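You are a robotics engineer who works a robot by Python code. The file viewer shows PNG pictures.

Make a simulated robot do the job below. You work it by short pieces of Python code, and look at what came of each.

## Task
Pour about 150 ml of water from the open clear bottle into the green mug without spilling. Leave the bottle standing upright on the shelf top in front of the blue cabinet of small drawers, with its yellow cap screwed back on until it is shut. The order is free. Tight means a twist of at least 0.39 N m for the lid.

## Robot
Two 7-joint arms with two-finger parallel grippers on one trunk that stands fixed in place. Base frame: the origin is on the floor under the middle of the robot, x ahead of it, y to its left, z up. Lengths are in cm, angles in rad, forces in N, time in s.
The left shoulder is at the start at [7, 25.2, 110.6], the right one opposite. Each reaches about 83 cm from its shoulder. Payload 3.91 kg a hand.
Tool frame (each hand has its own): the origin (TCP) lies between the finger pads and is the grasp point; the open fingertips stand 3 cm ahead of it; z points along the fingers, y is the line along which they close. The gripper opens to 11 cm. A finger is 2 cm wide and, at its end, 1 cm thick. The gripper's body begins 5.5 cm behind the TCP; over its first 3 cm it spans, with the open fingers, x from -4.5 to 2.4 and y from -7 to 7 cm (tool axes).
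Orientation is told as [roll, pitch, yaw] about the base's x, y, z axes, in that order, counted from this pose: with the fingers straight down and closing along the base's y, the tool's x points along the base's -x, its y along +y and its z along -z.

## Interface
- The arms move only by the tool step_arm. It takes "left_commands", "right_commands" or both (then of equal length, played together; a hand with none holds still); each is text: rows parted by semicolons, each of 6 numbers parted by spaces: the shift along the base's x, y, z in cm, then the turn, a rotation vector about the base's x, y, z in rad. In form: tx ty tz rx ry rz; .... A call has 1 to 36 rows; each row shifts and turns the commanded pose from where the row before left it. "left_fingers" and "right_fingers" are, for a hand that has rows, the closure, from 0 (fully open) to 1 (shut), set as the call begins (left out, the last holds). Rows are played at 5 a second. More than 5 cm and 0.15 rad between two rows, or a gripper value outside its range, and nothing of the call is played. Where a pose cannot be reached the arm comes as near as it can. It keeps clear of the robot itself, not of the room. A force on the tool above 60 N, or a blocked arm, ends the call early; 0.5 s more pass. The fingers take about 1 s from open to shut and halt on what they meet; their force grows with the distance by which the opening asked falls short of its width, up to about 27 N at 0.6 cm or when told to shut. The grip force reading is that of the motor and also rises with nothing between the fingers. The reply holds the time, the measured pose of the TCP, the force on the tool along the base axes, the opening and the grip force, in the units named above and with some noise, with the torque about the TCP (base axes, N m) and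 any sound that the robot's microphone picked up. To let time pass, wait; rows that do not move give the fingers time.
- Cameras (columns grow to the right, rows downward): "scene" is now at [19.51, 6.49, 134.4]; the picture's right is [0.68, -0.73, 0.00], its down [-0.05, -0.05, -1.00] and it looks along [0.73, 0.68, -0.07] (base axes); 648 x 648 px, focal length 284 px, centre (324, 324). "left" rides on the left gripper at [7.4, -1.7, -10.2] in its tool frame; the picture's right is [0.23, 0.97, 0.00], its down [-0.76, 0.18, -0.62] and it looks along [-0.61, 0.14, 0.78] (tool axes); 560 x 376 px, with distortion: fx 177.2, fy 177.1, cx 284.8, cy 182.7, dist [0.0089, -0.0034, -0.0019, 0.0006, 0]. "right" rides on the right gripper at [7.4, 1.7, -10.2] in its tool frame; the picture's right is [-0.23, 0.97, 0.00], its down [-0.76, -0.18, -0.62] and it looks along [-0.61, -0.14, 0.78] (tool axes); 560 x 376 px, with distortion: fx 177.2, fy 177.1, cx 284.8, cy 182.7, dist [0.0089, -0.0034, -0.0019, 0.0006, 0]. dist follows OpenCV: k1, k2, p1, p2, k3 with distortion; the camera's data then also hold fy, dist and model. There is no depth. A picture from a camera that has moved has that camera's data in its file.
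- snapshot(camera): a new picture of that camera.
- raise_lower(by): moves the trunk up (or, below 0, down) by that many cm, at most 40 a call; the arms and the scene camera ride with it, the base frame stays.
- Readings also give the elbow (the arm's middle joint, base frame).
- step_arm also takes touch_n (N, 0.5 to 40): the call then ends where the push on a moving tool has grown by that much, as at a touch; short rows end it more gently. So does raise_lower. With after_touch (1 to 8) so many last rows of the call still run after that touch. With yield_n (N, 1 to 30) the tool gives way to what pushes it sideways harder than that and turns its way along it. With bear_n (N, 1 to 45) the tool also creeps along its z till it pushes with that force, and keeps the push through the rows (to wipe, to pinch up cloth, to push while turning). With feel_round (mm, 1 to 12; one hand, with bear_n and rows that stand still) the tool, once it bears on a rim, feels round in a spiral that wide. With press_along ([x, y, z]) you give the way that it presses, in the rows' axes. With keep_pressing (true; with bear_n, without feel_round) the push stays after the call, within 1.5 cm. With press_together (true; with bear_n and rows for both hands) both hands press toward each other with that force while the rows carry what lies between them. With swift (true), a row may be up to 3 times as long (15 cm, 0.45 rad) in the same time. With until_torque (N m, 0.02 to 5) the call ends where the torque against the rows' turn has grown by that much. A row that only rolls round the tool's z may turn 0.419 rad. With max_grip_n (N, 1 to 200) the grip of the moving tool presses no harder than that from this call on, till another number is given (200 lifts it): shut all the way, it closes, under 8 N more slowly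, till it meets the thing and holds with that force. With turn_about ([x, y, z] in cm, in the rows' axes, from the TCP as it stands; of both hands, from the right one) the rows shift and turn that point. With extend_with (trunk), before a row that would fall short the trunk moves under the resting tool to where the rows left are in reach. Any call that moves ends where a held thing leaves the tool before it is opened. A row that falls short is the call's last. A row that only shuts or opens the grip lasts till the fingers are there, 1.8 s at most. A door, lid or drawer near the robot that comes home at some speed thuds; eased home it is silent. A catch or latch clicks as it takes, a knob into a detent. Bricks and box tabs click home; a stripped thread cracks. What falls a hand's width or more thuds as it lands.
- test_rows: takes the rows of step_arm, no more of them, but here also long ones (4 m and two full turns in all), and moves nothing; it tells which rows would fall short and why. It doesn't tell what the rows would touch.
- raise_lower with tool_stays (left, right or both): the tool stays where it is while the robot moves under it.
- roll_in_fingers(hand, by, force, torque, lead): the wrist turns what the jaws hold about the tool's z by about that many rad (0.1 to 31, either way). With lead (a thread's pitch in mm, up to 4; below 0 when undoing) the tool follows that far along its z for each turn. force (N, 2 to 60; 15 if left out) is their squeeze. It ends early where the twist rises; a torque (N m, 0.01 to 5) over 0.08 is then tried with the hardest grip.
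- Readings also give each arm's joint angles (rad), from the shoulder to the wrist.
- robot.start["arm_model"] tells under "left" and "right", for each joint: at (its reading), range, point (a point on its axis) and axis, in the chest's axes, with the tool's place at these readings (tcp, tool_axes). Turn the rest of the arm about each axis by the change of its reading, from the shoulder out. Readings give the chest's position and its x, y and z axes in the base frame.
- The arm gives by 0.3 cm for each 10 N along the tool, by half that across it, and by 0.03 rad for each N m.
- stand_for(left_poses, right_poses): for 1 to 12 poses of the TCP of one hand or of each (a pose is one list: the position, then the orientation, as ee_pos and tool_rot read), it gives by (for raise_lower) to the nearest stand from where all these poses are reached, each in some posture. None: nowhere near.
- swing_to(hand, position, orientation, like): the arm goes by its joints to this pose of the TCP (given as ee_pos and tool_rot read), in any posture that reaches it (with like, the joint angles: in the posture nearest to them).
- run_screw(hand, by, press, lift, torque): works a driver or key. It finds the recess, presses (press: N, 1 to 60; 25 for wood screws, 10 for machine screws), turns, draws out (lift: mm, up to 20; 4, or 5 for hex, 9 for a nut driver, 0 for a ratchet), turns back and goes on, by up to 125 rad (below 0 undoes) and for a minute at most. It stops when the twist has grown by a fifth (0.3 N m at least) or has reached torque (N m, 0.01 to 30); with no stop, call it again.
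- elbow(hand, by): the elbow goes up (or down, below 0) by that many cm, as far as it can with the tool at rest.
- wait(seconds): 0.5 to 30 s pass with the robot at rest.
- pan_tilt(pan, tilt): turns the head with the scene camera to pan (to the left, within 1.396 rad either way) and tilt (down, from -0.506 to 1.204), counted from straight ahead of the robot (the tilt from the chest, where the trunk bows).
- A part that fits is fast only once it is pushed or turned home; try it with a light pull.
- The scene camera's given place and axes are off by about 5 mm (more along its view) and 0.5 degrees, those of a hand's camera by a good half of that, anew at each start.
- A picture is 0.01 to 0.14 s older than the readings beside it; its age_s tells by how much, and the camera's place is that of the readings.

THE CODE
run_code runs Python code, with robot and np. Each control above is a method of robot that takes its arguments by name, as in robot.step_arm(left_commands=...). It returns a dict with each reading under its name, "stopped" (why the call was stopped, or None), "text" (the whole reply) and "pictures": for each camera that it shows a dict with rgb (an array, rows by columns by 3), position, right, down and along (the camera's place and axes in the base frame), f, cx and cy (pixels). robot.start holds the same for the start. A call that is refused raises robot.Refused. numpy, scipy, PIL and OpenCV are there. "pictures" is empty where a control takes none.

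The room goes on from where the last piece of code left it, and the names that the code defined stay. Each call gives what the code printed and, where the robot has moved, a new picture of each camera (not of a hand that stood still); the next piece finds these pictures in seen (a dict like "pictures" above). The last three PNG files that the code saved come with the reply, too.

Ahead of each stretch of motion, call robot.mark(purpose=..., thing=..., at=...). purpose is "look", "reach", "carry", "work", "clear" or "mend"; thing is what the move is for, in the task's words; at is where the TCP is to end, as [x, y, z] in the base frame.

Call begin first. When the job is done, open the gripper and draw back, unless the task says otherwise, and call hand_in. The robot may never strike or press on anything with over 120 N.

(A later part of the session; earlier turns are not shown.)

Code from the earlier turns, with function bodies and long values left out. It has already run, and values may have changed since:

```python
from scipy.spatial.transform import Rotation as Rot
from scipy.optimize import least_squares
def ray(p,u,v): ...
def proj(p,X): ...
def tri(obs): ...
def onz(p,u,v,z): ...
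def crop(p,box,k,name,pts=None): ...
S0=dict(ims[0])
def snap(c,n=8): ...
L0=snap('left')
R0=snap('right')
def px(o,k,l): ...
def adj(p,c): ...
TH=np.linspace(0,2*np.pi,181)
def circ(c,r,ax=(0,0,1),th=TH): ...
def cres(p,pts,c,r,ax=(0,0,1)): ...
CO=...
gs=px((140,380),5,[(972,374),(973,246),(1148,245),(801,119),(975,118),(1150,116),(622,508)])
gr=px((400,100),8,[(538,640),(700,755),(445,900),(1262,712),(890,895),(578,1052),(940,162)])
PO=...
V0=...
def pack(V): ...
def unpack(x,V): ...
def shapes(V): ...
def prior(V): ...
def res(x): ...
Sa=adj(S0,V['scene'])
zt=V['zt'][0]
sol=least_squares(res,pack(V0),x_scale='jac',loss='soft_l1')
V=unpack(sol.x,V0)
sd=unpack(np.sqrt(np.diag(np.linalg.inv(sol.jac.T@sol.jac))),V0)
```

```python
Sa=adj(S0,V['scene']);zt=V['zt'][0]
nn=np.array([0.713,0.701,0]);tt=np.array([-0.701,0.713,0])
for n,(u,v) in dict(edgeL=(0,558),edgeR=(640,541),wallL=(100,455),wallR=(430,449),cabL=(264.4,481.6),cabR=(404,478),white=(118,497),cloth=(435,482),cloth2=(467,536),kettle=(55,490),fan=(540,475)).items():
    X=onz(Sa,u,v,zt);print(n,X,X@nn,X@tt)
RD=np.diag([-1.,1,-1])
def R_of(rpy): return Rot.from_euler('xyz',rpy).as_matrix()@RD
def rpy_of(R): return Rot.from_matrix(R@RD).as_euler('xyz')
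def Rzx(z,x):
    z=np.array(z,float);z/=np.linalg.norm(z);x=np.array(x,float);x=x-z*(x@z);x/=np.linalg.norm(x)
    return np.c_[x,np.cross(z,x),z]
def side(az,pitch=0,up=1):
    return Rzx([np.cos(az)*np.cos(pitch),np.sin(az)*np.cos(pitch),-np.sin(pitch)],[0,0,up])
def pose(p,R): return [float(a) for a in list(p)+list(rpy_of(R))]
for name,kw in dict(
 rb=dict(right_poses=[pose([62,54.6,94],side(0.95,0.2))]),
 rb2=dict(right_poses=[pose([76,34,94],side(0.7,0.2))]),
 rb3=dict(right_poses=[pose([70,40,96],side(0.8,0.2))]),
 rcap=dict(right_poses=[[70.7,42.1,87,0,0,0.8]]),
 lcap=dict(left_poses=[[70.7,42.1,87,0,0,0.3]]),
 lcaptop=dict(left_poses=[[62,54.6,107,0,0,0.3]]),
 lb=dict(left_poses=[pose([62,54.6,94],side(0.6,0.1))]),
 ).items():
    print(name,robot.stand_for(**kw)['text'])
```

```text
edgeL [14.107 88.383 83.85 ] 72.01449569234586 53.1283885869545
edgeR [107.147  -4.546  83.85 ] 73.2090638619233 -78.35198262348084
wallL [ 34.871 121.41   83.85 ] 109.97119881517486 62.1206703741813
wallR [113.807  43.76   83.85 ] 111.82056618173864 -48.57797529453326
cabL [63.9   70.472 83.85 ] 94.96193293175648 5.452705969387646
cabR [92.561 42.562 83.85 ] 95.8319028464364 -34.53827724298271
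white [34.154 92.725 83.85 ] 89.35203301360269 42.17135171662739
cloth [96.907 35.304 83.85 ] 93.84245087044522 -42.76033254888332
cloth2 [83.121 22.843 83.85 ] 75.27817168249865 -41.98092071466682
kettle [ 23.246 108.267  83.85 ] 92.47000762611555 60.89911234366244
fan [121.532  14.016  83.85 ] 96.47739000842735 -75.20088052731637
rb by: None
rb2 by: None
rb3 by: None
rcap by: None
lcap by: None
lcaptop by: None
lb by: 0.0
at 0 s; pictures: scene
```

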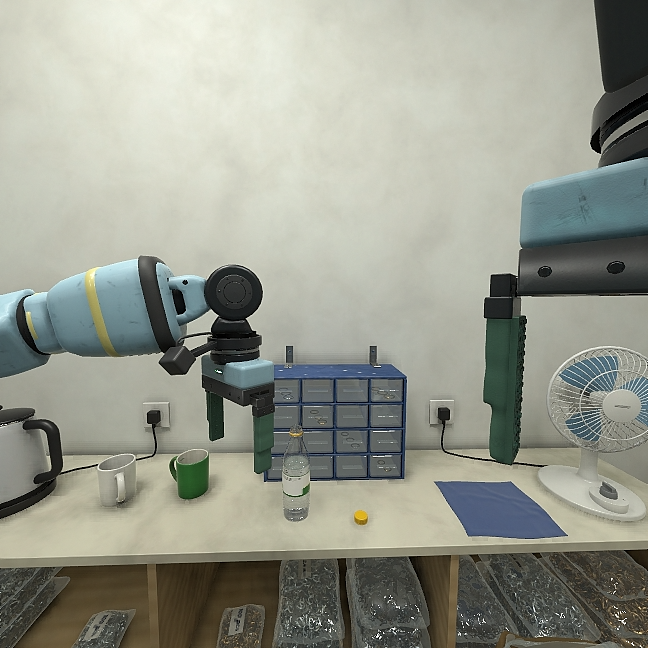

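```python
AM=robot.start['arm_model']
CH=[np.array(robot.start['chest position']),np.array(robot.start['chest axes']).T]
def fk(h,q,ch=None,full=False):
    ch=ch or CH;m=AM[h];R=np.eye(3);t=np.zeros(3);pts=[];axs=[]
    for i in range(7):
        a=np.array(m['axis'][i]);a=a/np.linalg.norm(a);p=np.array(m['point'][i])
        pts.append(ch[0]+ch[1]@(R@p+t));axs.append(ch[1]@R@a)
        Q=Rot.from_rotvec(a*(q[i]-m['at'][i])).as_matrix()
        t=R@(p-Q@p)+t;R=R@Q
    P=ch[0]+ch[1]@(R@np.array(m['tcp'])+t);Rt=ch[1]@R@np.array(m['tool_axes']).T
    return (P,Rt,np.array(pts),np.array(axs)) if full else (P,Rt)
def ik(h,p,R,q0,it=100,ch=None):
    q=np.array(q0,float);rg=np.array(AM[h]['range'])
    for k in range(it):
        P,Rt,pts,axs=fk(h,q,ch,True)
        e=np.r_[(np.array(p)-P)/30,Rot.from_matrix(R@Rt.T).as_rotvec()]
        if np.linalg.norm(e)<1e-4:break
        J=np.r_[np.cross(axs,P-pts).T/30,axs.T]
        w=np.clip(np.minimum(q-rg[:,0],rg[:,1]-q)/0.3,0.1,1)
        Jw=J*w;dq=w*(Jw.T@np.linalg.solve(Jw@Jw.T+1e-4*np.eye(6),e))
        dq*=min(1,0.2/np.abs(dq).max());q=np.clip(q+dq,rg[:,0],rg[:,1])
    return q,np.linalg.norm(e)
def follow(h,q,poses,n=15,pr=True):
    P,R=fk(h,q)
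    for p1,R1 in poses:
        rv=Rot.from_matrix(R1@R.T).as_rotvec();em=0
        for s in np.linspace(0,1,n+1)[1:]:
            q,e=ik(h,P+(np.array(p1)-P)*s,Rot.from_rotvec(rv*s).as_matrix()@R,q);em=max(em,e)
        P,R=np.array(p1,float),R1
        if pr: print(P,q,round(em,3),'elbow',fk(h,q,None,True)[2][3].round(0))
    return q
def rollz(R,a): return R@Rot.from_rotvec([0,0,a]).as_matrix()
qL=robot.start['left_joint angles'];qR=robot.start['right_joint angles']
print(fk('left',qL)[0],fk('right',qR)[0])
print('cam below')
Rg=side(0.45,0.0,-1)
follow('left',qL,[([62,54.6,96],Rg),([53,70,97],rollz(side(0.35,0,-1),-1.5)),([50,25,97],side(0,0,-1))])
print('cam above')
Rg=side(0.45,0.0,1)
follow('left',qL,[([45,46,105],rollz(side(0.45,0.8,-1),1.57)),([62,54.6,92],Rg),([53,69,96],rollz(side(0.35,0,1),-1.5)),([50,25,97],side(0,0,1))])
for tilt in [0.05,0.1,0.15,0.2,0.3,0.4]:
    print(tilt,robot.stand_for(left_poses=[pose([70.7-2*np.sin(tilt),42.1,87],side(0.26,np.pi/2-tilt,-1))])['text'])
```

```text
[ 38.81   41.004 116.364] [ 36.465   3.283 128.958]
cam below
[62.  54.6 96. ] [-0.625  1.992  0.532  1.75  -0.345 -1.076  2.334] 0.0 elbow [ 22.  55. 114.]
[53. 70. 97.] [ 0.152  1.146  0.402  1.58  -0.328 -0.197  3.002] 0.251 elbow [ 5. 56. 98.]
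[50. 25. 97.] [-0.878  2.164  0.785  2.448 -0.466 -1.543  2.043] 0.0 elbow [ 27.  52. 112.]
cam above
[ 45.  46. 105.] [ 0.534  1.509  0.311  2.322  1.044 -1.542 -0.447] 0.0 elbow [ 10.  59. 109.]
[62.  54.6 92. ] [-0.598  2.293  0.157  1.686 -0.271 -1.219 -0.412] 0.0 elbow [ 28.  50. 118.]
[53. 69. 96.] [-0.078  1.326  0.377  1.604 -0.834 -0.361  0.58 ] 0.0 elbow [  6.  58. 103.]
[50. 25. 97.] [-0.666  2.339  0.517  2.448 -0.399 -1.642 -0.886] 0.0 elbow [ 30.  48. 117.]
0.05 by: None
0.1 by: None
0.15 by: -20.0
0.2 by: -20.0
0.3 by: -20.0
0.4 by: -20.0
at 0 s; pictures: scene
```

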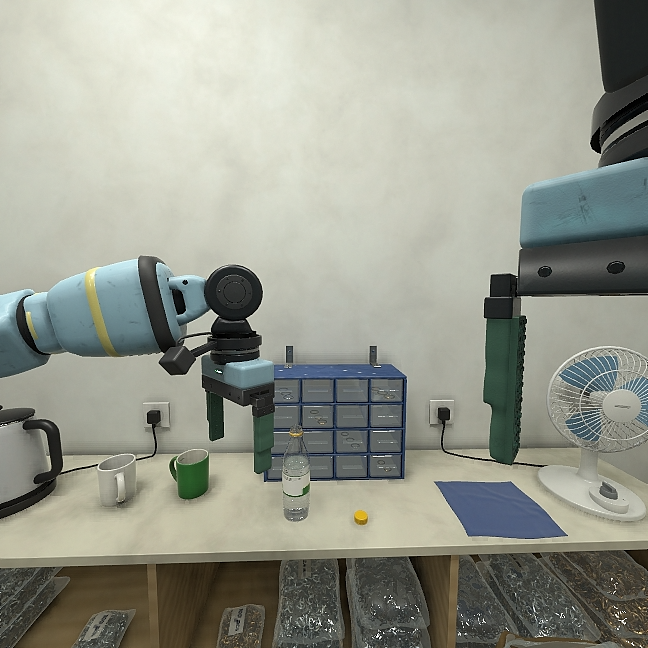

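```python
for i in range(3):
    r=robot.wait(seconds=1.5);print(r['time'],r['left_contact_force'],r['left_ft_torque'],r['right_contact_force'],r['right_ft_torque'])
print(r['text'])
```

```text
1.5 [-0.4, -0.3, -0.3] [0.03, 0.0, 0.01] [0.0, 0.4, -0.1] [0.02, -0.02, 0.0]
3.0 [0.5, 0.6, 0.4] [0.03, 0.01, -0.01] [-0.3, -0.2, -0.1] [-0.05, -0.01, 0.01]
4.5 [0.5, 0.0, -0.9] [-0.03, -0.02, -0.03] [-0.1, 0.7, 0.6] [0.0, -0.02, 0.01]
time: 4.5
left_ee_pos: [38.72, 40.98, 116.38]
left_tool_rot: [-0.001, 0.0, -0.001]
left_contact_force: [0.5, 0.0, -0.9]
left_mean force: [-0.12, 0.07, -0.03]
left_ft_torque: [-0.03, -0.02, -0.03]
left_grip_width: 11.01
left_gripper_force: 0.0
left_joint angles: [0.41, 2.091, 0.513, 1.854, 2.189, -1.754, 0.506]
left_elbow: [11.34, 53.21, 127.94]
right_ee_pos: [36.35, 3.2, 129.06]
right_tool_rot: [-0.001, -0.001, 0.001]
right_contact_force: [-0.1, 0.7, 0.6]
right_mean force: [-0.05, 0.3, -0.09]
right_ft_torque: [0.0, -0.02, 0.01]
right_grip_width: 11.0
right_gripper_force: 0.1
right_joint angles: [2.806, 0.033, -1.292, 1.25, 2.231, -2.011, 1.475]
right_elbow: [31.23, -23.22, 133.5]
trunk travel left (down, up): [-37.0, 14.4]
chest position: [5.33, 0.05, 111.53]
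chest axes: [[0.8719, 0.0, -0.4898], [0.0, 1.0, 0.0], [0.4898, 0.0, 0.8719]]
head pan, tilt: [0.75, 0.07]
at 4 s; pictures: scene
```

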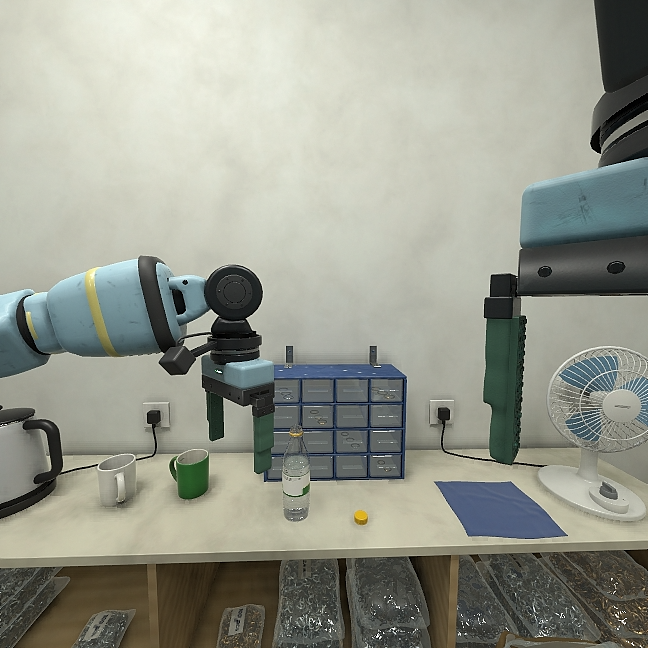

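```python
def rowstr(rows): return '; '.join(' '.join('%.4f'%v for v in r) for r in rows)
def rows_of(P,R,poses):
    rows=[]
    for p1,R1 in poses:
        rows.append(np.r_[np.array(p1)-P,Rot.from_matrix(R1@R.T).as_rotvec()]);P,R=np.array(p1,float),R1
    return rows
last=r
def cur(h,r=None):
    r=r or last
    return np.array(r[h+'_ee_pos']),R_of(r[h+'_tool_rot'])
def test(h,poses):
    t=robot.test_rows(**{h+'_commands':rowstr(rows_of(*cur(h),poses))});return t['text']
for tilt in [0.0,0.1,0.15,0.2,0.3,0.4,0.5]:
    ps=[([70.7-2*np.sin(tilt),42.1,87],side(0.26,np.pi/2-tilt-1e-4,-1))]
    follow('left',qL,ps)
    print(tilt,test('left',ps))
```

```text
[70.7 42.1 87. ] [-1.131  2.566  1.574  0.182  1.579 -1.494  0.099] 0.334 elbow [ 37.  41. 108.]
0.0 left hand would fall short: row 1 (row 1: joint 2 at its end (1 is at the shoulder); short by 4.6 cm and 0.035 rad; the last pose is in reach with the trunk moved by -15.0 cm; with extend_with the robot looks for a place from which the rows are in reach)
[70.5 42.1 87. ] [-1.135  2.566  1.572  0.487  1.545 -1.397  0.257] 0.204 elbow [ 37.  41. 108.]
0.1 left hand would fall short: row 1 (row 1: joint 2 at its end (1 is at the shoulder); short by 2.0 cm and 0.017 rad; another posture of the arm reaches the last pose; with extend_with the robot looks for a place from which the rows are in reach)
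[70.401 42.1   87.   ] [-1.138  2.566  1.571  0.612  1.518 -1.35   0.326] 0.055 elbow [ 37.  41. 108.]
0.15 left hand would fall short: row 1 (row 1: joint 2 at its end (1 is at the shoulder); short by 0.8 cm and 0.0 rad; another posture of the arm reaches the last pose; with extend_with the robot looks for a place from which the rows are in reach)
[70.303 42.1   87.   ] [-0.978  2.56   1.099  0.738  1.864 -1.154  0.382] 0.0 elbow [ 36.  41. 112.]
0.2 every row is in reach
[70.109 42.1   87.   ] [-0.851  2.525  0.845  0.932  1.947 -0.943  0.487] 0.0 elbow [ 35.  43. 114.]
0.3 every row is in reach
[69.921 42.1   87.   ] [-0.777  2.497  0.732  1.08   1.878 -0.786  0.618] 0.0 elbow [ 34.  44. 116.]
0.4 every row is in reach
[69.741 42.1   87.   ] [-0.723  2.476  0.654  1.201  1.736 -0.656  0.788] 0.0 elbow [ 34.  44. 117.]
0.5 every row is in reach
at 4 s; pictures: scene
```

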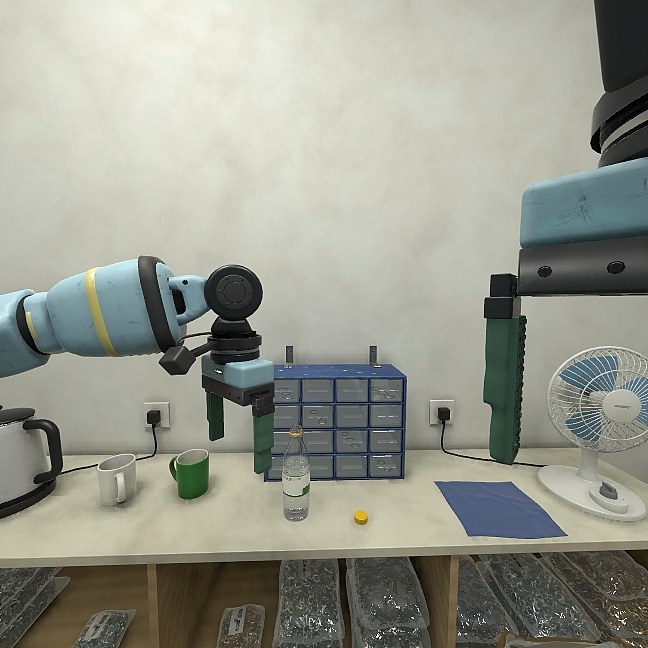

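```python
for p,R in [([62,54.6,94],side(1.0,0.0,-1)),([62,54.6,94],side(1.0,0.0,1)),([70,40,96],side(0.85,0.0,-1)),([70,40,96],side(0.85,0.0,1)),([76,34,94],side(0.75,0.0,-1)),([66,44,94],side(0.9,0.0,-1))]:
    print(p,test('right',[(p,R)]))
for z in [75,85,95,105]:
  for x in [88,92,96,100,104,108]:
    t=test('right',[([x,-25,z],side(0,0,-1))]);print(x,z,t[30:230])
```

```text
[62, 54.6, 94] right hand would fall short: row 1 (row 1: the arm would meet the robot's body; short by 47.1 cm and 1.257 rad; no clear posture reaches the last pose from here; with extend_with the robot looks for a place from which the rows are in reach)
[62, 54.6, 94] right hand would fall short: row 1 (row 1: the arm would meet the robot's body; short by 42.4 cm and 1.553 rad; no clear posture reaches the last pose from here; with extend_with the robot looks for a place from which the rows are in reach)
[70, 40, 96] right hand would fall short: row 1 (row 1: the arm would meet the robot's body; short by 32.2 cm and 0.942 rad; no clear posture reaches the last pose from here; with extend_with the robot looks for a place from which the rows are in reach)
[70, 40, 96] right hand would fall short: row 1 (row 1: the arm would meet the robot's body; short by 17.2 cm and 0.733 rad; no clear posture reaches the last pose from here; with extend_with the robot looks for a place from which the rows are in reach)
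[76, 34, 94] right hand would fall short: row 1 (row 1: the arm would meet the robot's body; short by 20.9 cm and 0.576 rad; no clear posture reaches the last pose from here; with extend_with the robot looks for a place from which the rows are in reach)
[66, 44, 94] right hand would fall short: row 1 (row 1: the arm would meet the robot's body; short by 36.0 cm and 1.03 rad; no clear posture reaches the last pose from here; with extend_with the robot looks for a place from which the rows are in reach)
88 75 ow 1 (row 1: the arm is stretched; short by 6.9 cm and 0.14 rad; the last pose is in reach with the trunk moved by -25.0 cm; with extend_with the robot looks for a place from which the rows are in rea
92 75 ow 1 (row 1: the arm is stretched; short by 10.4 cm and 0.209 rad; the last pose is in reach with the trunk moved by -30.0 cm; with extend_with the robot looks for a place from which the rows are in r
96 75 ow 1 (row 1: the arm is stretched; short by 14.4 cm and 0.262 rad; the last pose is in reach with the trunk moved by -30.0 cm; with extend_with the robot looks for a place from which the rows are in r
100 75 ow 1 (row 1: the arm is stretched; short by 18.6 cm and 0.314 rad; no clear posture reaches the last pose from here; with extend_with the robot looks for a place from which the rows are in reach)
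104 75 ow 1 (row 1: the arm is stretched; short by 22.9 cm and 0.384 rad; no clear posture reaches the last pose from here; with extend_with the robot looks for a place from which the rows are in reach)
108 75 ow 1 (row 1: the arm is stretched; short by 27.7 cm and 0.471 rad; no clear posture reaches the last pose from here; with extend_with the robot looks for a place from which the rows are in reach)
88 85 ow 1 (row 1: the arm is stretched; short by 2.6 cm and 0.052 rad; the last pose is in reach with the trunk moved by -20.0 cm; with extend_with the robot looks for a place from which the rows are in re
92 85 ow 1 (row 1: the arm is stretched; short by 6.6 cm and 0.14 rad; the last pose is in reach with the trunk moved by -15.0 cm; with extend_with the robot looks for a place from which the rows are in rea
96 85 ow 1 (row 1: the arm is stretched; short by 10.7 cm and 0.209 rad; the last pose is in reach with the trunk moved by -30.0 cm; with extend_with the robot looks for a place from which the rows are in r
100 85 ow 1 (row 1: the arm is stretched; short by 15.1 cm and 0.279 rad; no clear posture reaches the last pose from here; with extend_with the robot looks for a place from which the rows are in reach)
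104 85 ow 1 (row 1: the arm is stretched; short by 19.9 cm and 0.367 rad; no clear posture reaches the last pose from here; with extend_with the robot looks for a place from which the rows are in reach)
108 85 ow 1 (row 1: the arm is stretched; short by 25.3 cm and 0.454 rad; no clear posture reaches the last pose from here; with extend_with the robot looks for a place from which the rows are in reach)
88 95 
92 95 ow 1 (row 1: the arm is stretched; short by 3.6 cm and 0.07 rad; the last pose is in reach with the trunk moved by -15.0 cm; with extend_with the robot looks for a place from which the rows are in rea
96 95 ow 1 (row 1: the arm is stretched; short by 8.1 cm and 0.175 rad; no clear posture reaches the last pose from here; with extend_with the robot looks for a place from which the rows are in reach)
100 95 ow 1 (row 1: the arm is stretched; short by 12.9 cm and 0.262 rad; no clear posture reaches the last pose from here; with extend_with the robot looks for a place from which the rows are in reach)
104 95 ow 1 (row 1: the arm is stretched; short by 18.1 cm and 0.349 rad; no clear posture reaches the last pose from here; with extend_with the robot looks for a place from which the rows are in reach)
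108 95 ow 1 (row 1: the arm is stretched; short by 23.7 cm and 0.436 rad; no clear posture reaches the last pose from here; with extend_with the robot looks for a place from which the rows are in reach)
88 105 
92 105 ow 1 (row 1: the arm is stretched; short by 2.1 cm and 0.052 rad; the last pose is in reach with the trunk moved by -15.0 cm; with extend_with the robot looks for a place from which the rows are in re
96 105 ow 1 (row 1: the arm is stretched; short by 6.9 cm and 0.157 rad; no clear posture reaches the last pose from here; with extend_with the robot looks for a place from which the rows are in reach)
100 105 ow 1 (row 1: the arm is stretched; short by 12.4 cm and 0.262 rad; no clear posture reaches the last pose from here; with extend_with the robot looks for a place from which the rows are in reach)
104 105 ow 1 (row 1: the arm is stretched; short by 18.0 cm and 0.367 rad; no clear posture reaches the last pose from here; with extend_with the robot looks for a place from which the rows are in reach)
108 105 ow 1 (row 1: the arm is stretched; short by 23.7 cm and 0.454 rad; no clear posture reaches the last pose from here; with extend_with the robot looks for a place from which the rows are in reach)
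at 4 s; pictures: scene
```

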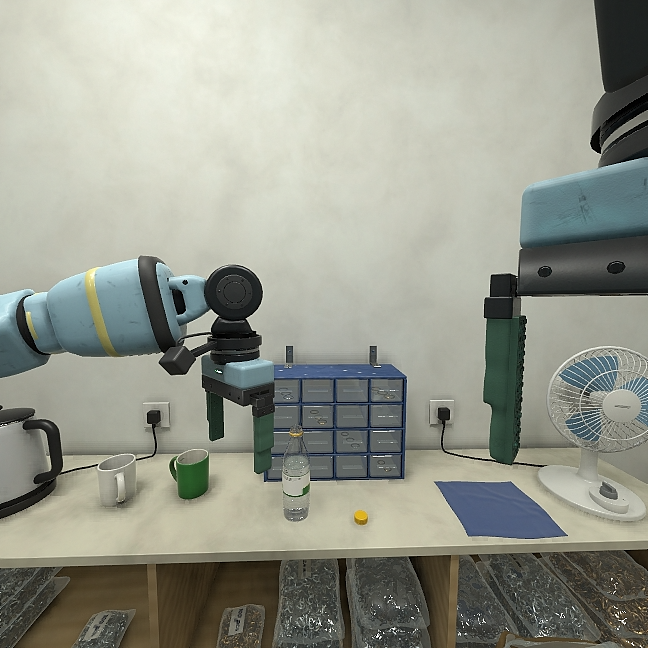

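```python
for z in [70,80,90]: print(z,onz(R0,160,60,z),onz(R0,138,207,z),onz(R0,60,0,z))
def ease(n,a=0.25):
    t=(np.arange(n)+0.5)/n;v=np.minimum(1,np.minimum(t,1-t)/a+0.15);return np.cumsum(v)/v.sum()
def bez(pts,s):
    pts=[np.array(p,float) for p in pts]
    while len(pts)>1: pts=[a+(b-a)*s for a,b in zip(pts[:-1],pts[1:])]
    return pts[0]
def slerp(R0_,R1_,s): return Rot.from_rotvec(Rot.from_matrix(R1_@R0_.T).as_rotvec()*s).as_matrix()@R0_
CMD={h:cur(h) for h in ['left','right']}
def chk(h,poses):
    rows=np.array(rows_of(*CMD[h],poses));print(h,len(rows),'max',np.linalg.norm(rows[:,:3],axis=1).max().round(2),np.linalg.norm(rows[:,3:],axis=1).max().round(3),robot.test_rows(**{h+'_commands':rowstr(rows)})['text'])
def brief(r,hs=('left','right')):
    print('t',r['time'],'stopped',r['stopped'])
    for l in r['text'].split('\n'):
        if any(l.startswith(h) for h in hs) or not l.startswith(('left','right','time','trunk','chest axes','head')): print('  ',l)
def go(left=None,right=None,quiet=False,**kw):
    global last
    hs=[]
    for h,ps in (('left',left),('right',right)):
        if ps is not None: kw[h+'_commands']=rowstr(rows_of(*CMD[h],ps));hs.append(h)
    r=robot.step_arm(**kw);last=r
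    for h,ps in (('left',left),('right',right)):
        if ps is not None:
            if r['stopped'] or any(k in kw for k in('bear_n','yield_n')): CMD[h]=cur(h)
            else: CMD[h]=(np.array(ps[-1][0],float),ps[-1][1])
    CH[0]=np.array(r['chest position']);CH[1]=np.array(r['chest axes']).T
    if not quiet: brief(r,hs)
    return r
AZ=0.52;dz=np.array([np.cos(AZ),np.sin(AZ),0]);B=np.array([61.9,54.65,91.2])
Pst=CMD['left'][0];Ppre=B-11*dz+[0,0,1.0]
path=[(bez([Pst,Pst+[8,4,-6],Ppre+[-2,-1,5],Ppre],s),rollz(side(AZ,(np.pi/2-1e-4)*(1-s),-1),AZ+(np.pi-AZ)*s)) for s in ease(27,0.2)]
chk('left',path)
q=follow('left',qL,path[2::3],n=3)
```

```text
70 [ 25.016 -35.223  70.   ] [ 81.611 -91.83   70.   ] [  6.798 -53.298  70.   ]
80 [ 25.617 -29.418  80.   ] [ 74.042 -77.853  80.   ] [ 10.029 -44.883  80.   ]
90 [ 26.218 -23.612  90.   ] [ 66.473 -63.876  90.   ] [ 13.26  -36.469  90.   ]
left 27 max 1.44 0.132 every row is in reach
[ 40.012  41.638 115.318] [ 0.398  2.058  0.528  1.891  2.087 -1.708  0.378] 0.0 elbow [ 12.  54. 127.]
[ 42.548  43.008 112.635] [ 0.377  1.983  0.526  1.985  1.854 -1.597  0.111] 0.0 elbow [ 12.  55. 125.]
[ 44.907  44.382 109.31 ] [ 0.362  1.893  0.477  2.101  1.566 -1.481 -0.149] 0.0 elbow [ 11.  56. 122.]
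[ 46.909  45.634 105.734] [ 0.343  1.802  0.383  2.208  1.228 -1.378 -0.38 ] 0.0 elbow [ 11.  57. 119.]
[ 48.59   46.743 102.108] [ 0.298  1.732  0.257  2.281  0.838 -1.287 -0.571] 0.0 elbow [ 11.  58. 116.]
[49.986 47.691 98.633] [ 0.159  1.758  0.146  2.299  0.41  -1.206 -0.642] 0.0 elbow [ 12.  58. 116.]
[51.133 48.461 95.511] [-0.132  1.895  0.142  2.252  0.003 -1.256 -0.59 ] 0.0 elbow [ 16.  57. 118.]
[52.006 48.998 93.105] [-0.406  2.056  0.161  2.157 -0.234 -1.444 -0.598] 0.0 elbow [ 22.  54. 118.]
[52.354 49.184 92.2  ] [-0.516  2.131  0.166  2.101 -0.29  -1.55  -0.635] 0.0 elbow [ 24.  53. 117.]
at 4 s; pictures: scene
```

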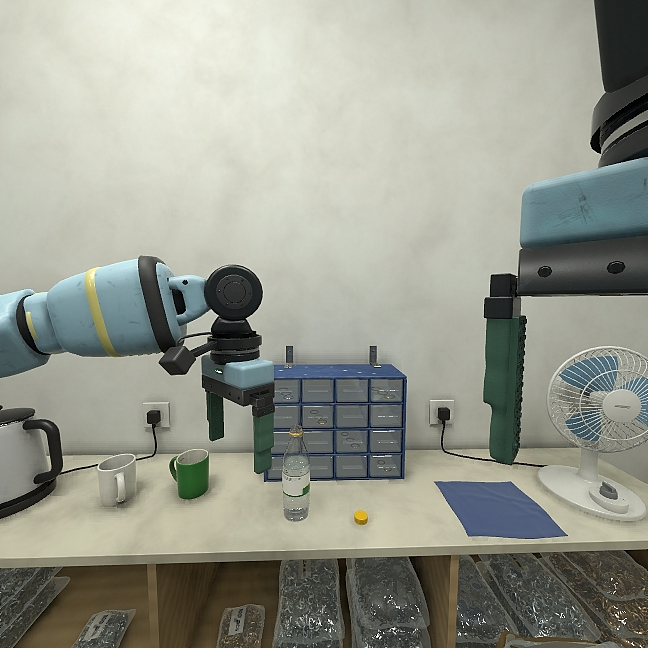

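```python
robot.mark(purpose='reach',thing='open clear bottle',at=[float(v) for v in B])
r=go(left=path,left_fingers=0)
S1=snap('scene');L1=snap('left')
crop(L1,(0,0,560,240),3,'a.png');crop(S1,(150,400,400,620),5,'b.png')
```

```text
t 10.4 stopped None
   left_ee_pos: [52.32, 49.18, 92.2]
   left_tool_rot: [-3.026, 1.569, 0.636]
   left_contact_force: [-1.0, -0.6, 0.3]
   left_ft_torque: [0.01, 0.01, -0.03]
   left_grip_width: 11.01
   left_gripper_force: 0.1
   left_joint angles: [-0.525, 2.126, 0.18, 2.096, -0.293, -1.548, -0.642]
   left_elbow: [24.09, 53.36, 117.31]
   left joints allow a turn about the tool's z of: [2.793, -4.014]
   chest position: [5.33, 0.05, 111.54]
at 10 s; pictures: scene, left, a.png, b.png
```

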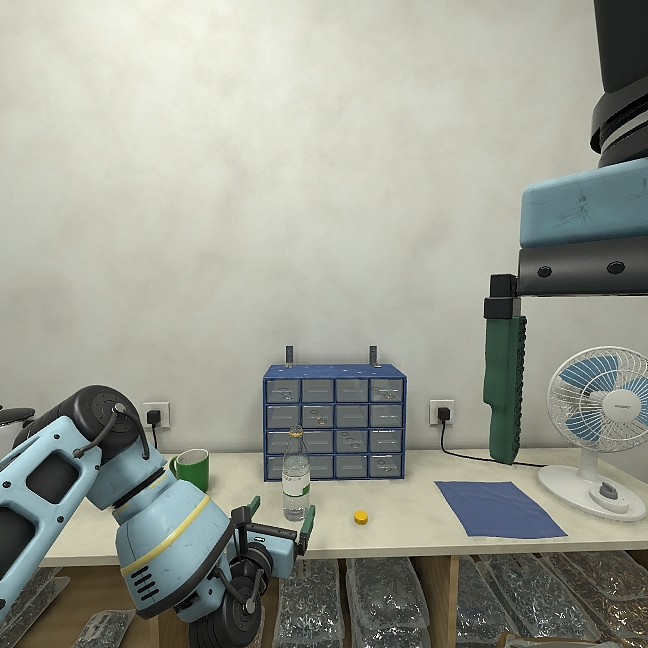

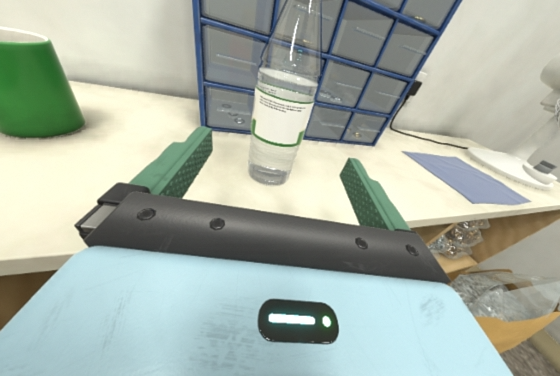

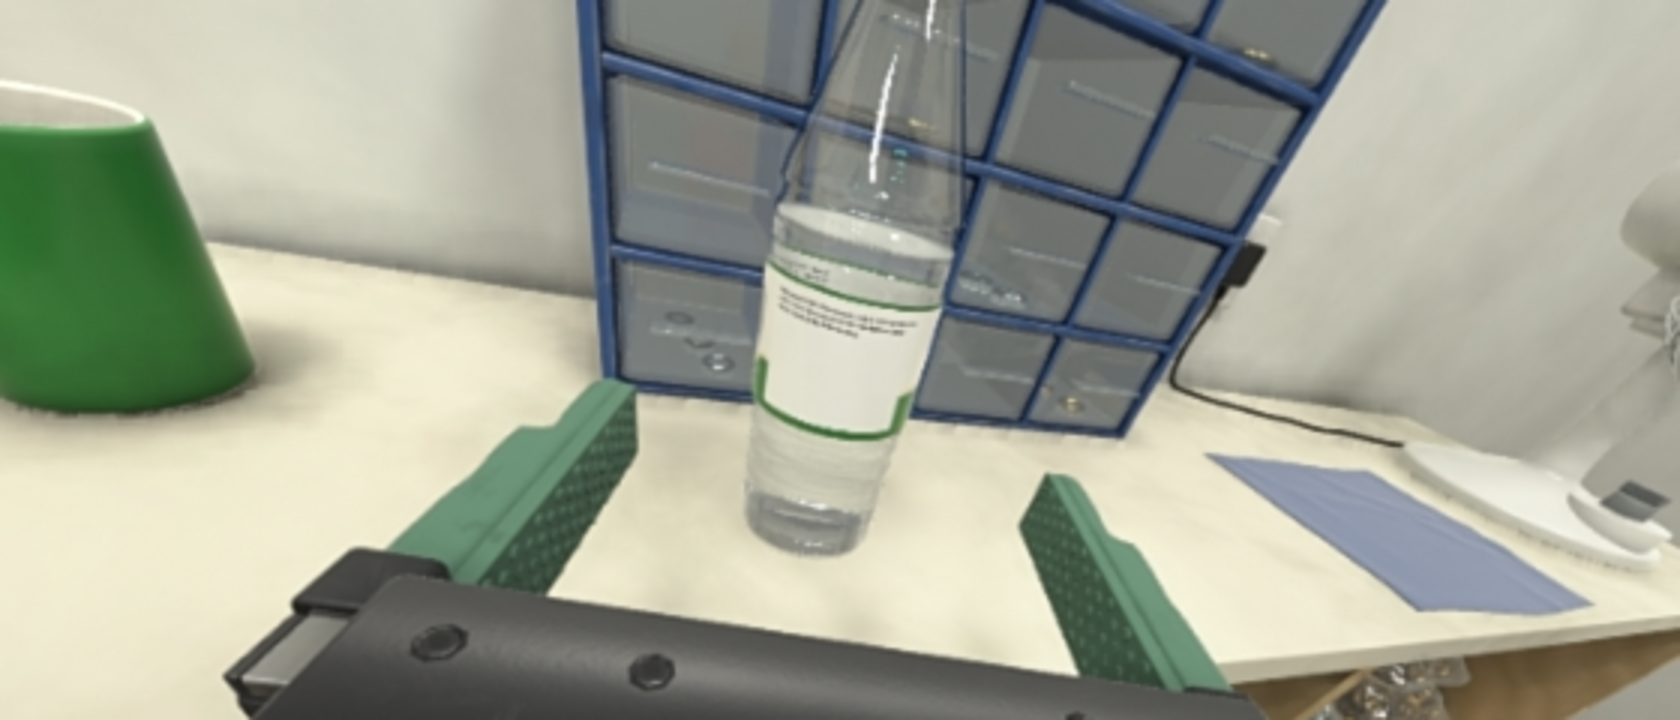

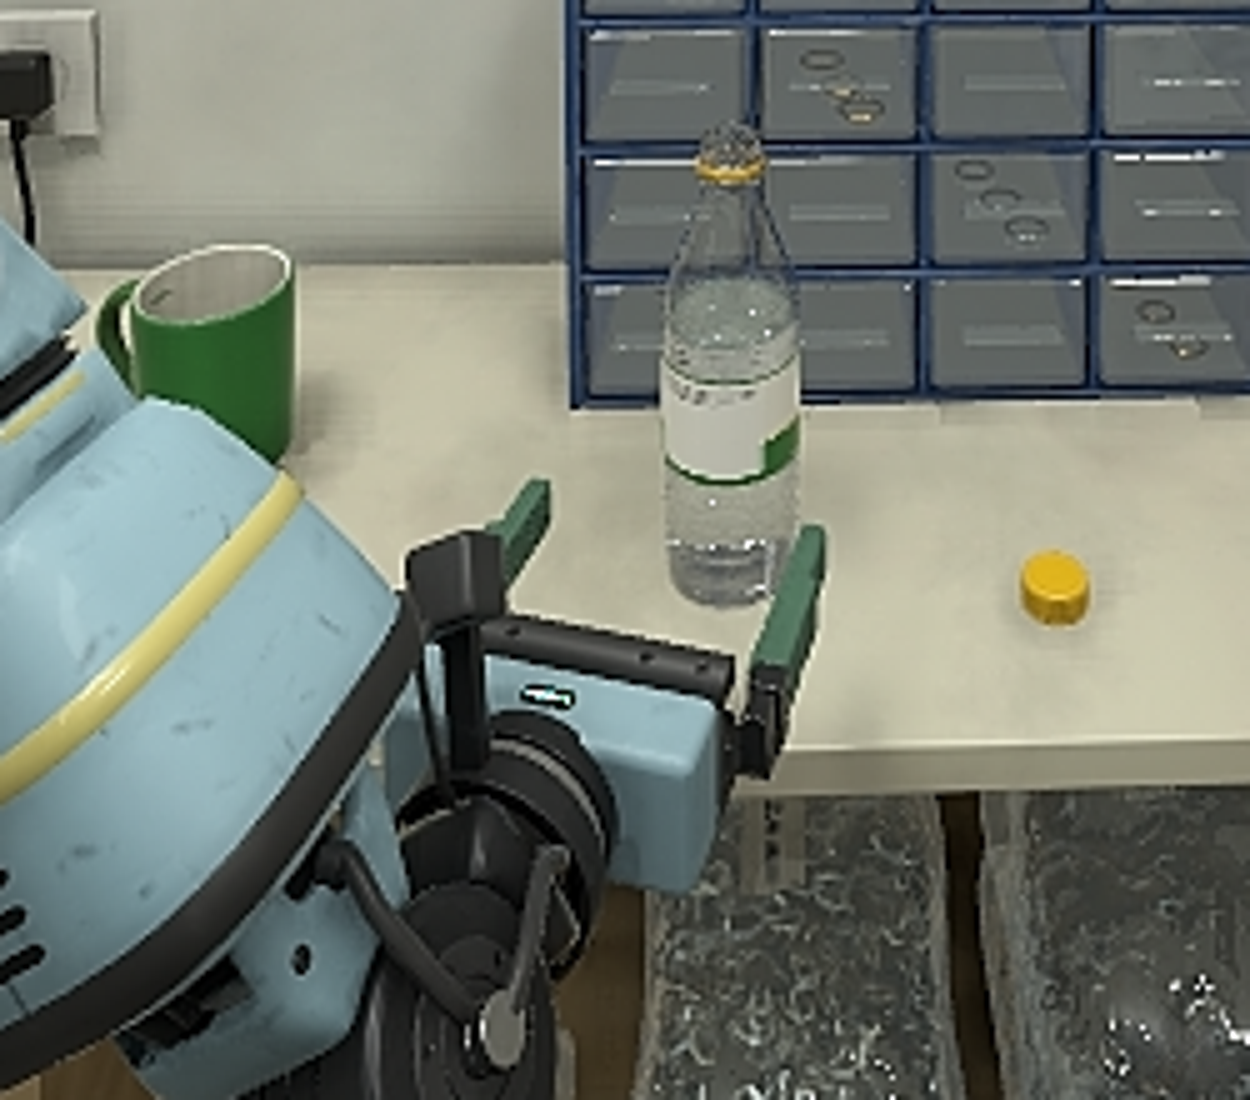

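```python
crop(L1,(230,0,350,195),7,'a.png');crop(L1,(0,15,100,145),10,'b.png');crop(L1,(185,100,405,200),7,'c.png')
```

```text
at 10 s; pictures: a.png, b.png, c.png
```

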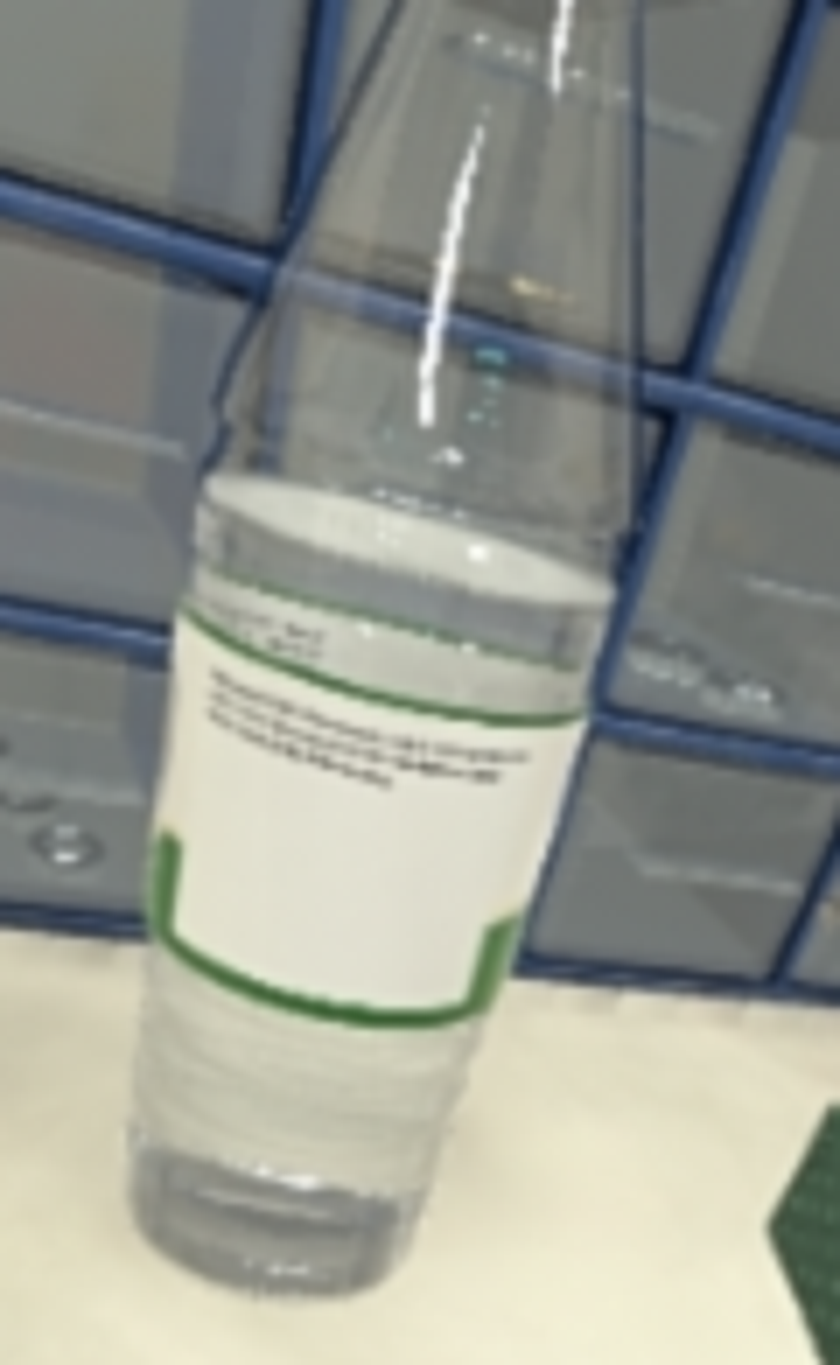

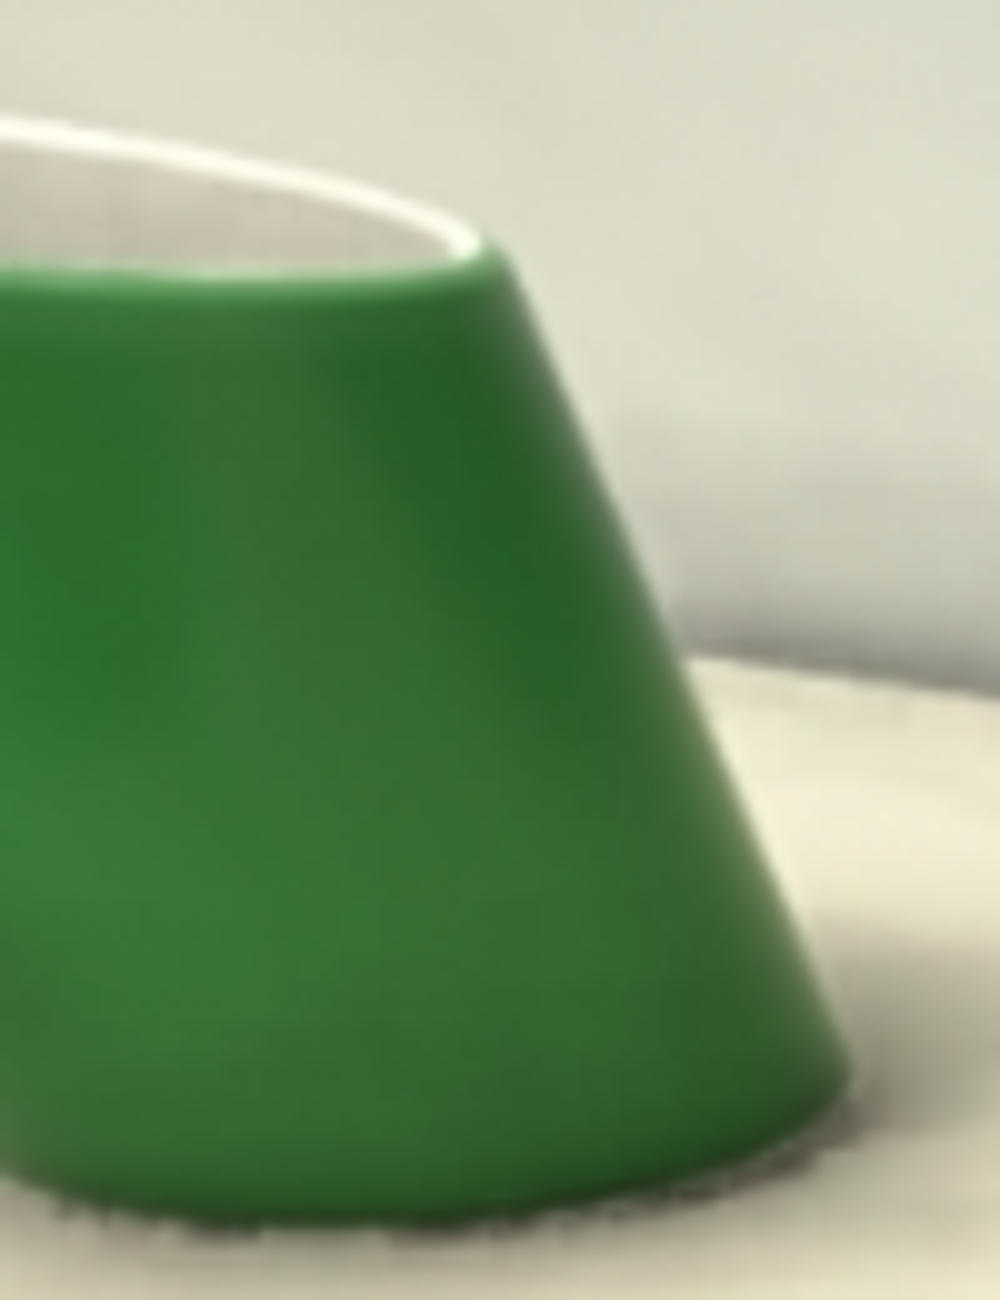

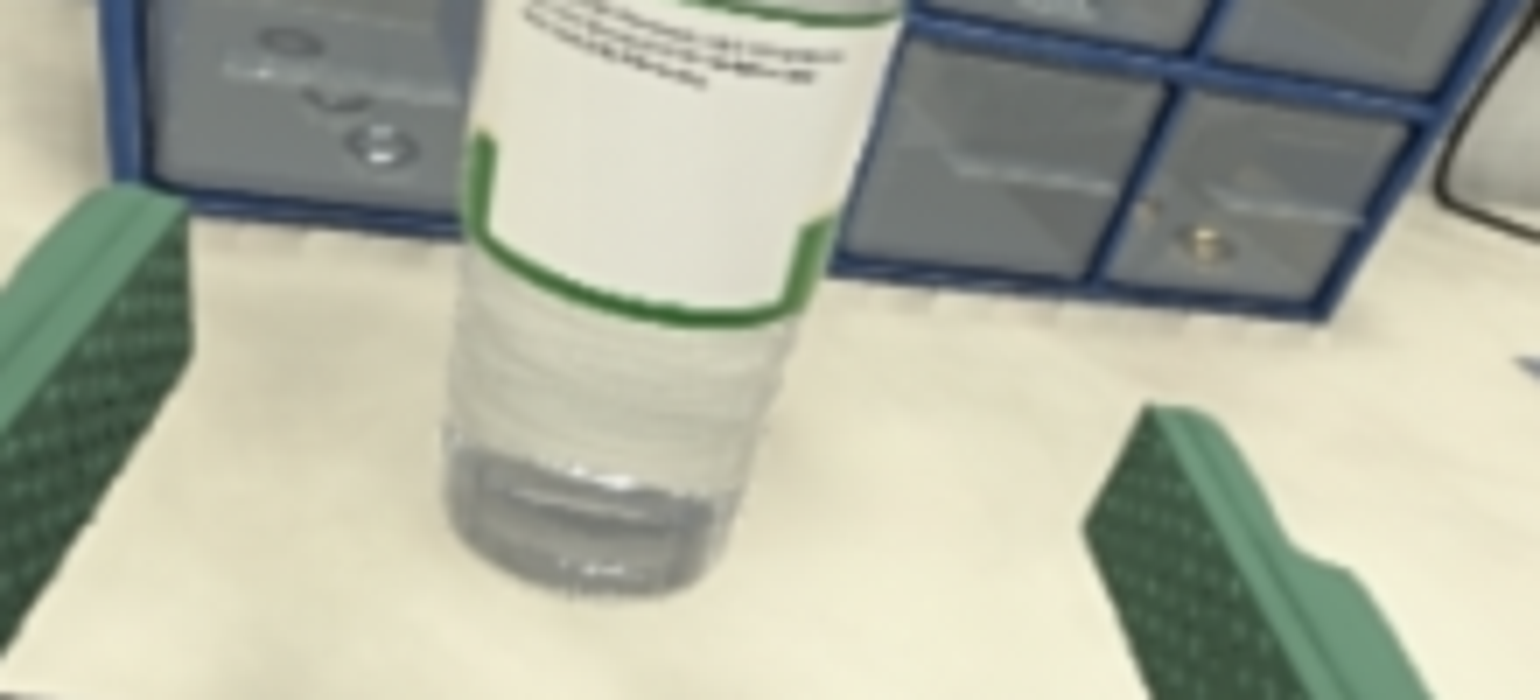

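```python
CO+=[('left',L1,'rim',px((0,15),10,[(10,122),(150,143),(300,177),(400,205),(470,242),(420,272),(250,281),(100,275),(10,270)])),
('left',L1,'mbase',px((0,15),10,[(30,1172),(130,1208),(300,1222),(480,1213),(640,1185),(770,1140),(845,1085)])),
('left',L1,'lab0',px((230,0),7,[(175,945),(230,980),(300,1005),(390,1020),(460,1014)])),
('left',L1,'lab1',px((230,0),7,[(185,607),(240,648),(320,680),(420,706),(520,720),(578,716)])),
('left',L1,'bbase',px((230,0),7,[(135,1220),(180,1265),(260,1294),(340,1297),(390,1270)])),
('left',L1,'wat',px((230,0),7,[(205,487),(270,478),(400,503),(520,543),(610,593),(540,602),(420,580),(290,538)])),
]
V0={k:list(v) for k,v in V.items()};V0['wh']=[13.2];V0['wr']=[3.1];V0['tip']=[1,5.5,3]
_sh=shapes
def shapes(V):
    d=_sh(V);d['wat']=([*V['bot'],V['zt'][0]+V['wh'][0]],V['wr'][0]);return d
P1,R1=cur('left')
TO=[('left',L1,P1,R1,s,px((185,100),7,q)) for s,q in [((1,-1,1),(188,203)),((-1,-1,1),(195,357)),((1,1,1),(1148,404)),((-1,1,1),(1082,526))]]
TO+=[('scene',S1,P1,R1,s,px((150,400),5,q)) for s,q in [((1,-1,1),(549,481)),((-1,-1,1),(549,522)),((1,1,1),(803,526))]]
PO+=[('left',L1,'g1',np.array([978,167])/3),('left',L1,'g2',np.array([1121,208])/3),('left',L1,'g5',np.array([1194,46])/3)]
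def res(x):
    V=unpack(x,V0);sh=shapes(V);r=prior(V)
    for c,p,s,pts in CO: r.append(cres(adj(p,V[c]),pts,*sh[s])/0.5)
    for c,p,s,pt in PO: r.append((proj(adj(p,V[c]),V[s])[0]-pt)/0.4)
    r.append([(V['cap'][2]-V['zt'][0]-1.5)/0.3,(V['g6'][2]-V['zt'][0])/0.2])
    r.append((V['tip']-[1,5.5,3])/[0.05,0.05,0.08])
    for c,p,P,R,s,pt in TO: r.append((proj(adj(p,V[c]),P+R@(V['tip']*s))[0]-pt)/0.5)
    return np.concatenate(r)
def fit():
    global V,V0
    sol=least_squares(res,pack(V0),x_scale='jac',loss='soft_l1');V=unpack(sol.x,V0);sd=unpack(np.sqrt(np.diag(np.linalg.inv(sol.jac.T@sol.jac))),V0)
    print(sol.cost)
    for k in V:
        if k[0]!='g': print(k,V[k],sd[k])
    V0={k:list(v) for k,v in V.items()}
    return sol
sol=fit();print(res(sol.x)[-14:])
def sil(p,uv,c,ax=(0,0,1)):
    o,d=ray(p,*uv);ax=np.array(ax,float);n=np.cross(d,ax);w=np.array(c)-o
    t,h=np.linalg.lstsq(np.c_[d,-ax],w,rcond=None)[0]
    return round(h,2),round(abs(w@n)/np.linalg.norm(n),2)
La=adj(L1,V['left']);c0=[*V['bot'],V['zt'][0]]
for q in [(395,0),(345,110),(290,230),(240,325),(212,400),(195,490),(176,610),(150,850),(140,1010),(128,1150),(643,0),(643,150),(643,300),(645,450),(638,530),(590,715),(525,920),(470,1070),(420,1220)]:
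    print(q,sil(La,px((230,0),7,q),c0))
Sa=adj(S0,V['scene'])
for q in [(310,92),(250,95),(372,95),(262,200),(365,200),(215,310),(415,310)]: print(q,sil(Sa,px((265,418),10,q),c0))
```

```text
33.34332015723817
zt [83.836] [0.141]
mug [48.665 81.556] [0.133 0.212]
mh [9.504] [0.075]
mr [3.79] [0.034]
mrb [3.719] [0.069]
bot [61.94  55.017] [0.146 0.081]
br [3.184] [0.064]
l0 [6.56] [0.093]
l1 [11.308] [0.105]
rh [20.267] [0.133]
rr [1.597] [0.067]
bbr [2.974] [0.074]
cap [70.864 42.5   85.18 ] [0.307 0.164 0.274]
scene [-0.108  0.121 -0.519 -0.002  0.001 -0.004] [0.221 0.24  0.286 0.003 0.003 0.003]
left [ 0.006 -0.163  0.15  -0.012  0.007  0.002] [0.045 0.078 0.127 0.003 0.002 0.002]
right [ 0.098 -0.128  0.031  0.005  0.003 -0.004] [0.205 0.219 0.239 0.003 0.003 0.003]
wh [12.779] [0.109]
wr [3.085] [0.049]
tip [0.952 5.593 2.943] [0.025 0.055 0.074]
[ 0.371 -0.438 -0.484 -0.484 -0.308  0.266 -0.38   0.581  0.367 -0.055  0.6    0.467 -0.494 -0.752]
(395, 0) (np.float64(18.11), np.float64(1.58))
(345, 110) (np.float64(17.04), np.float64(1.96))
(290, 230) (np.float64(15.77), np.float64(2.41))
(240, 325) (np.float64(14.67), np.float64(2.89))
(212, 400) (np.float64(13.77), np.float64(3.13))
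(195, 490) (np.float64(12.68), np.float64(3.22))
(176, 610) (np.float64(11.1), np.float64(3.29))
(150, 850) (np.float64(7.38), np.float64(3.27))
(140, 1010) (np.float64(4.36), np.float64(3.11))
(128, 1150) (np.float64(1.21), np.float64(3.01))
(643, 0) (np.float64(18.77), np.float64(1.31))
(643, 150) (np.float64(17.52), np.float64(1.77))
(643, 300) (np.float64(16.14), np.float64(2.29))
(645, 450) (np.float64(14.61), np.float64(2.9))
(638, 530) (np.float64(13.7), np.float64(3.14))
(590, 715) (np.float64(11.2), np.float64(3.29))
(525, 920) (np.float64(7.8), np.float64(3.3))
(470, 1070) (np.float64(4.74), np.float64(3.18))
(420, 1220) (np.float64(1.12), np.float64(3.13))
(310, 92) (np.float64(21.45), np.float64(0.01))
(250, 95) (np.float64(21.45), np.float64(1.41))
(372, 95) (np.float64(21.33), np.float64(1.44))
(262, 200) (np.float64(18.89), np.float64(1.14))
(365, 200) (np.float64(18.78), np.float64(1.27))
(215, 310) (np.float64(16.3), np.float64(2.25))
(415, 310) (np.float64(16.07), np.float64(2.45))
at 10 s; pictures: none, as the robot has not moved
```

```python
B=np.array([61.94,55.02,91.2]);Rg=side(AZ,0,1)
def line(h,p1,R1=None,n=8,a=0.3,via=()):
    p0,R0_=CMD[h];R1=R0_ if R1 is None else R1
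    return [(bez([p0,*via,p1],s),slerp(R0_,R1,s)) for s in ease(n,a)]
def hold(h,n): return [CMD[h]]*n
robot.mark(purpose='reach',thing='open clear bottle',at=[float(v) for v in B])
r=go(left=line('left',B,Rg,8,via=[B-6*dz]))
L2=snap('left',4)
crop(L2,(140,0,440,240),4,'a.png',np.r_[proj(adj(L2,V['left']),circ(*shapes(V)['lab0'])),proj(adj(L2,V['left']),circ(*shapes(V)['lab1'])),proj(adj(L2,V['left']),circ(*shapes(V)['wat']))][::3])
```

```text
t 12.4 stopped None
   left_ee_pos: [61.82, 55.0, 91.19]
   left_tool_rot: [1.562, 1.569, -1.058]
   left_contact_force: [-0.2, 0.1, 0.4]
   left_ft_torque: [0.0, -0.04, 0.01]
   left_grip_width: 11.01
   left_gripper_force: 0.0
   left_joint angles: [-0.672, 2.231, 0.295, 1.665, -0.234, -1.243, -0.527]
   left_elbow: [27.63, 50.96, 116.08]
   left joints allow a turn about the tool's z of: [2.793, -3.84]
   chest position: [5.33, 0.05, 111.54]
at 12 s; pictures: scene, left, a.png
```

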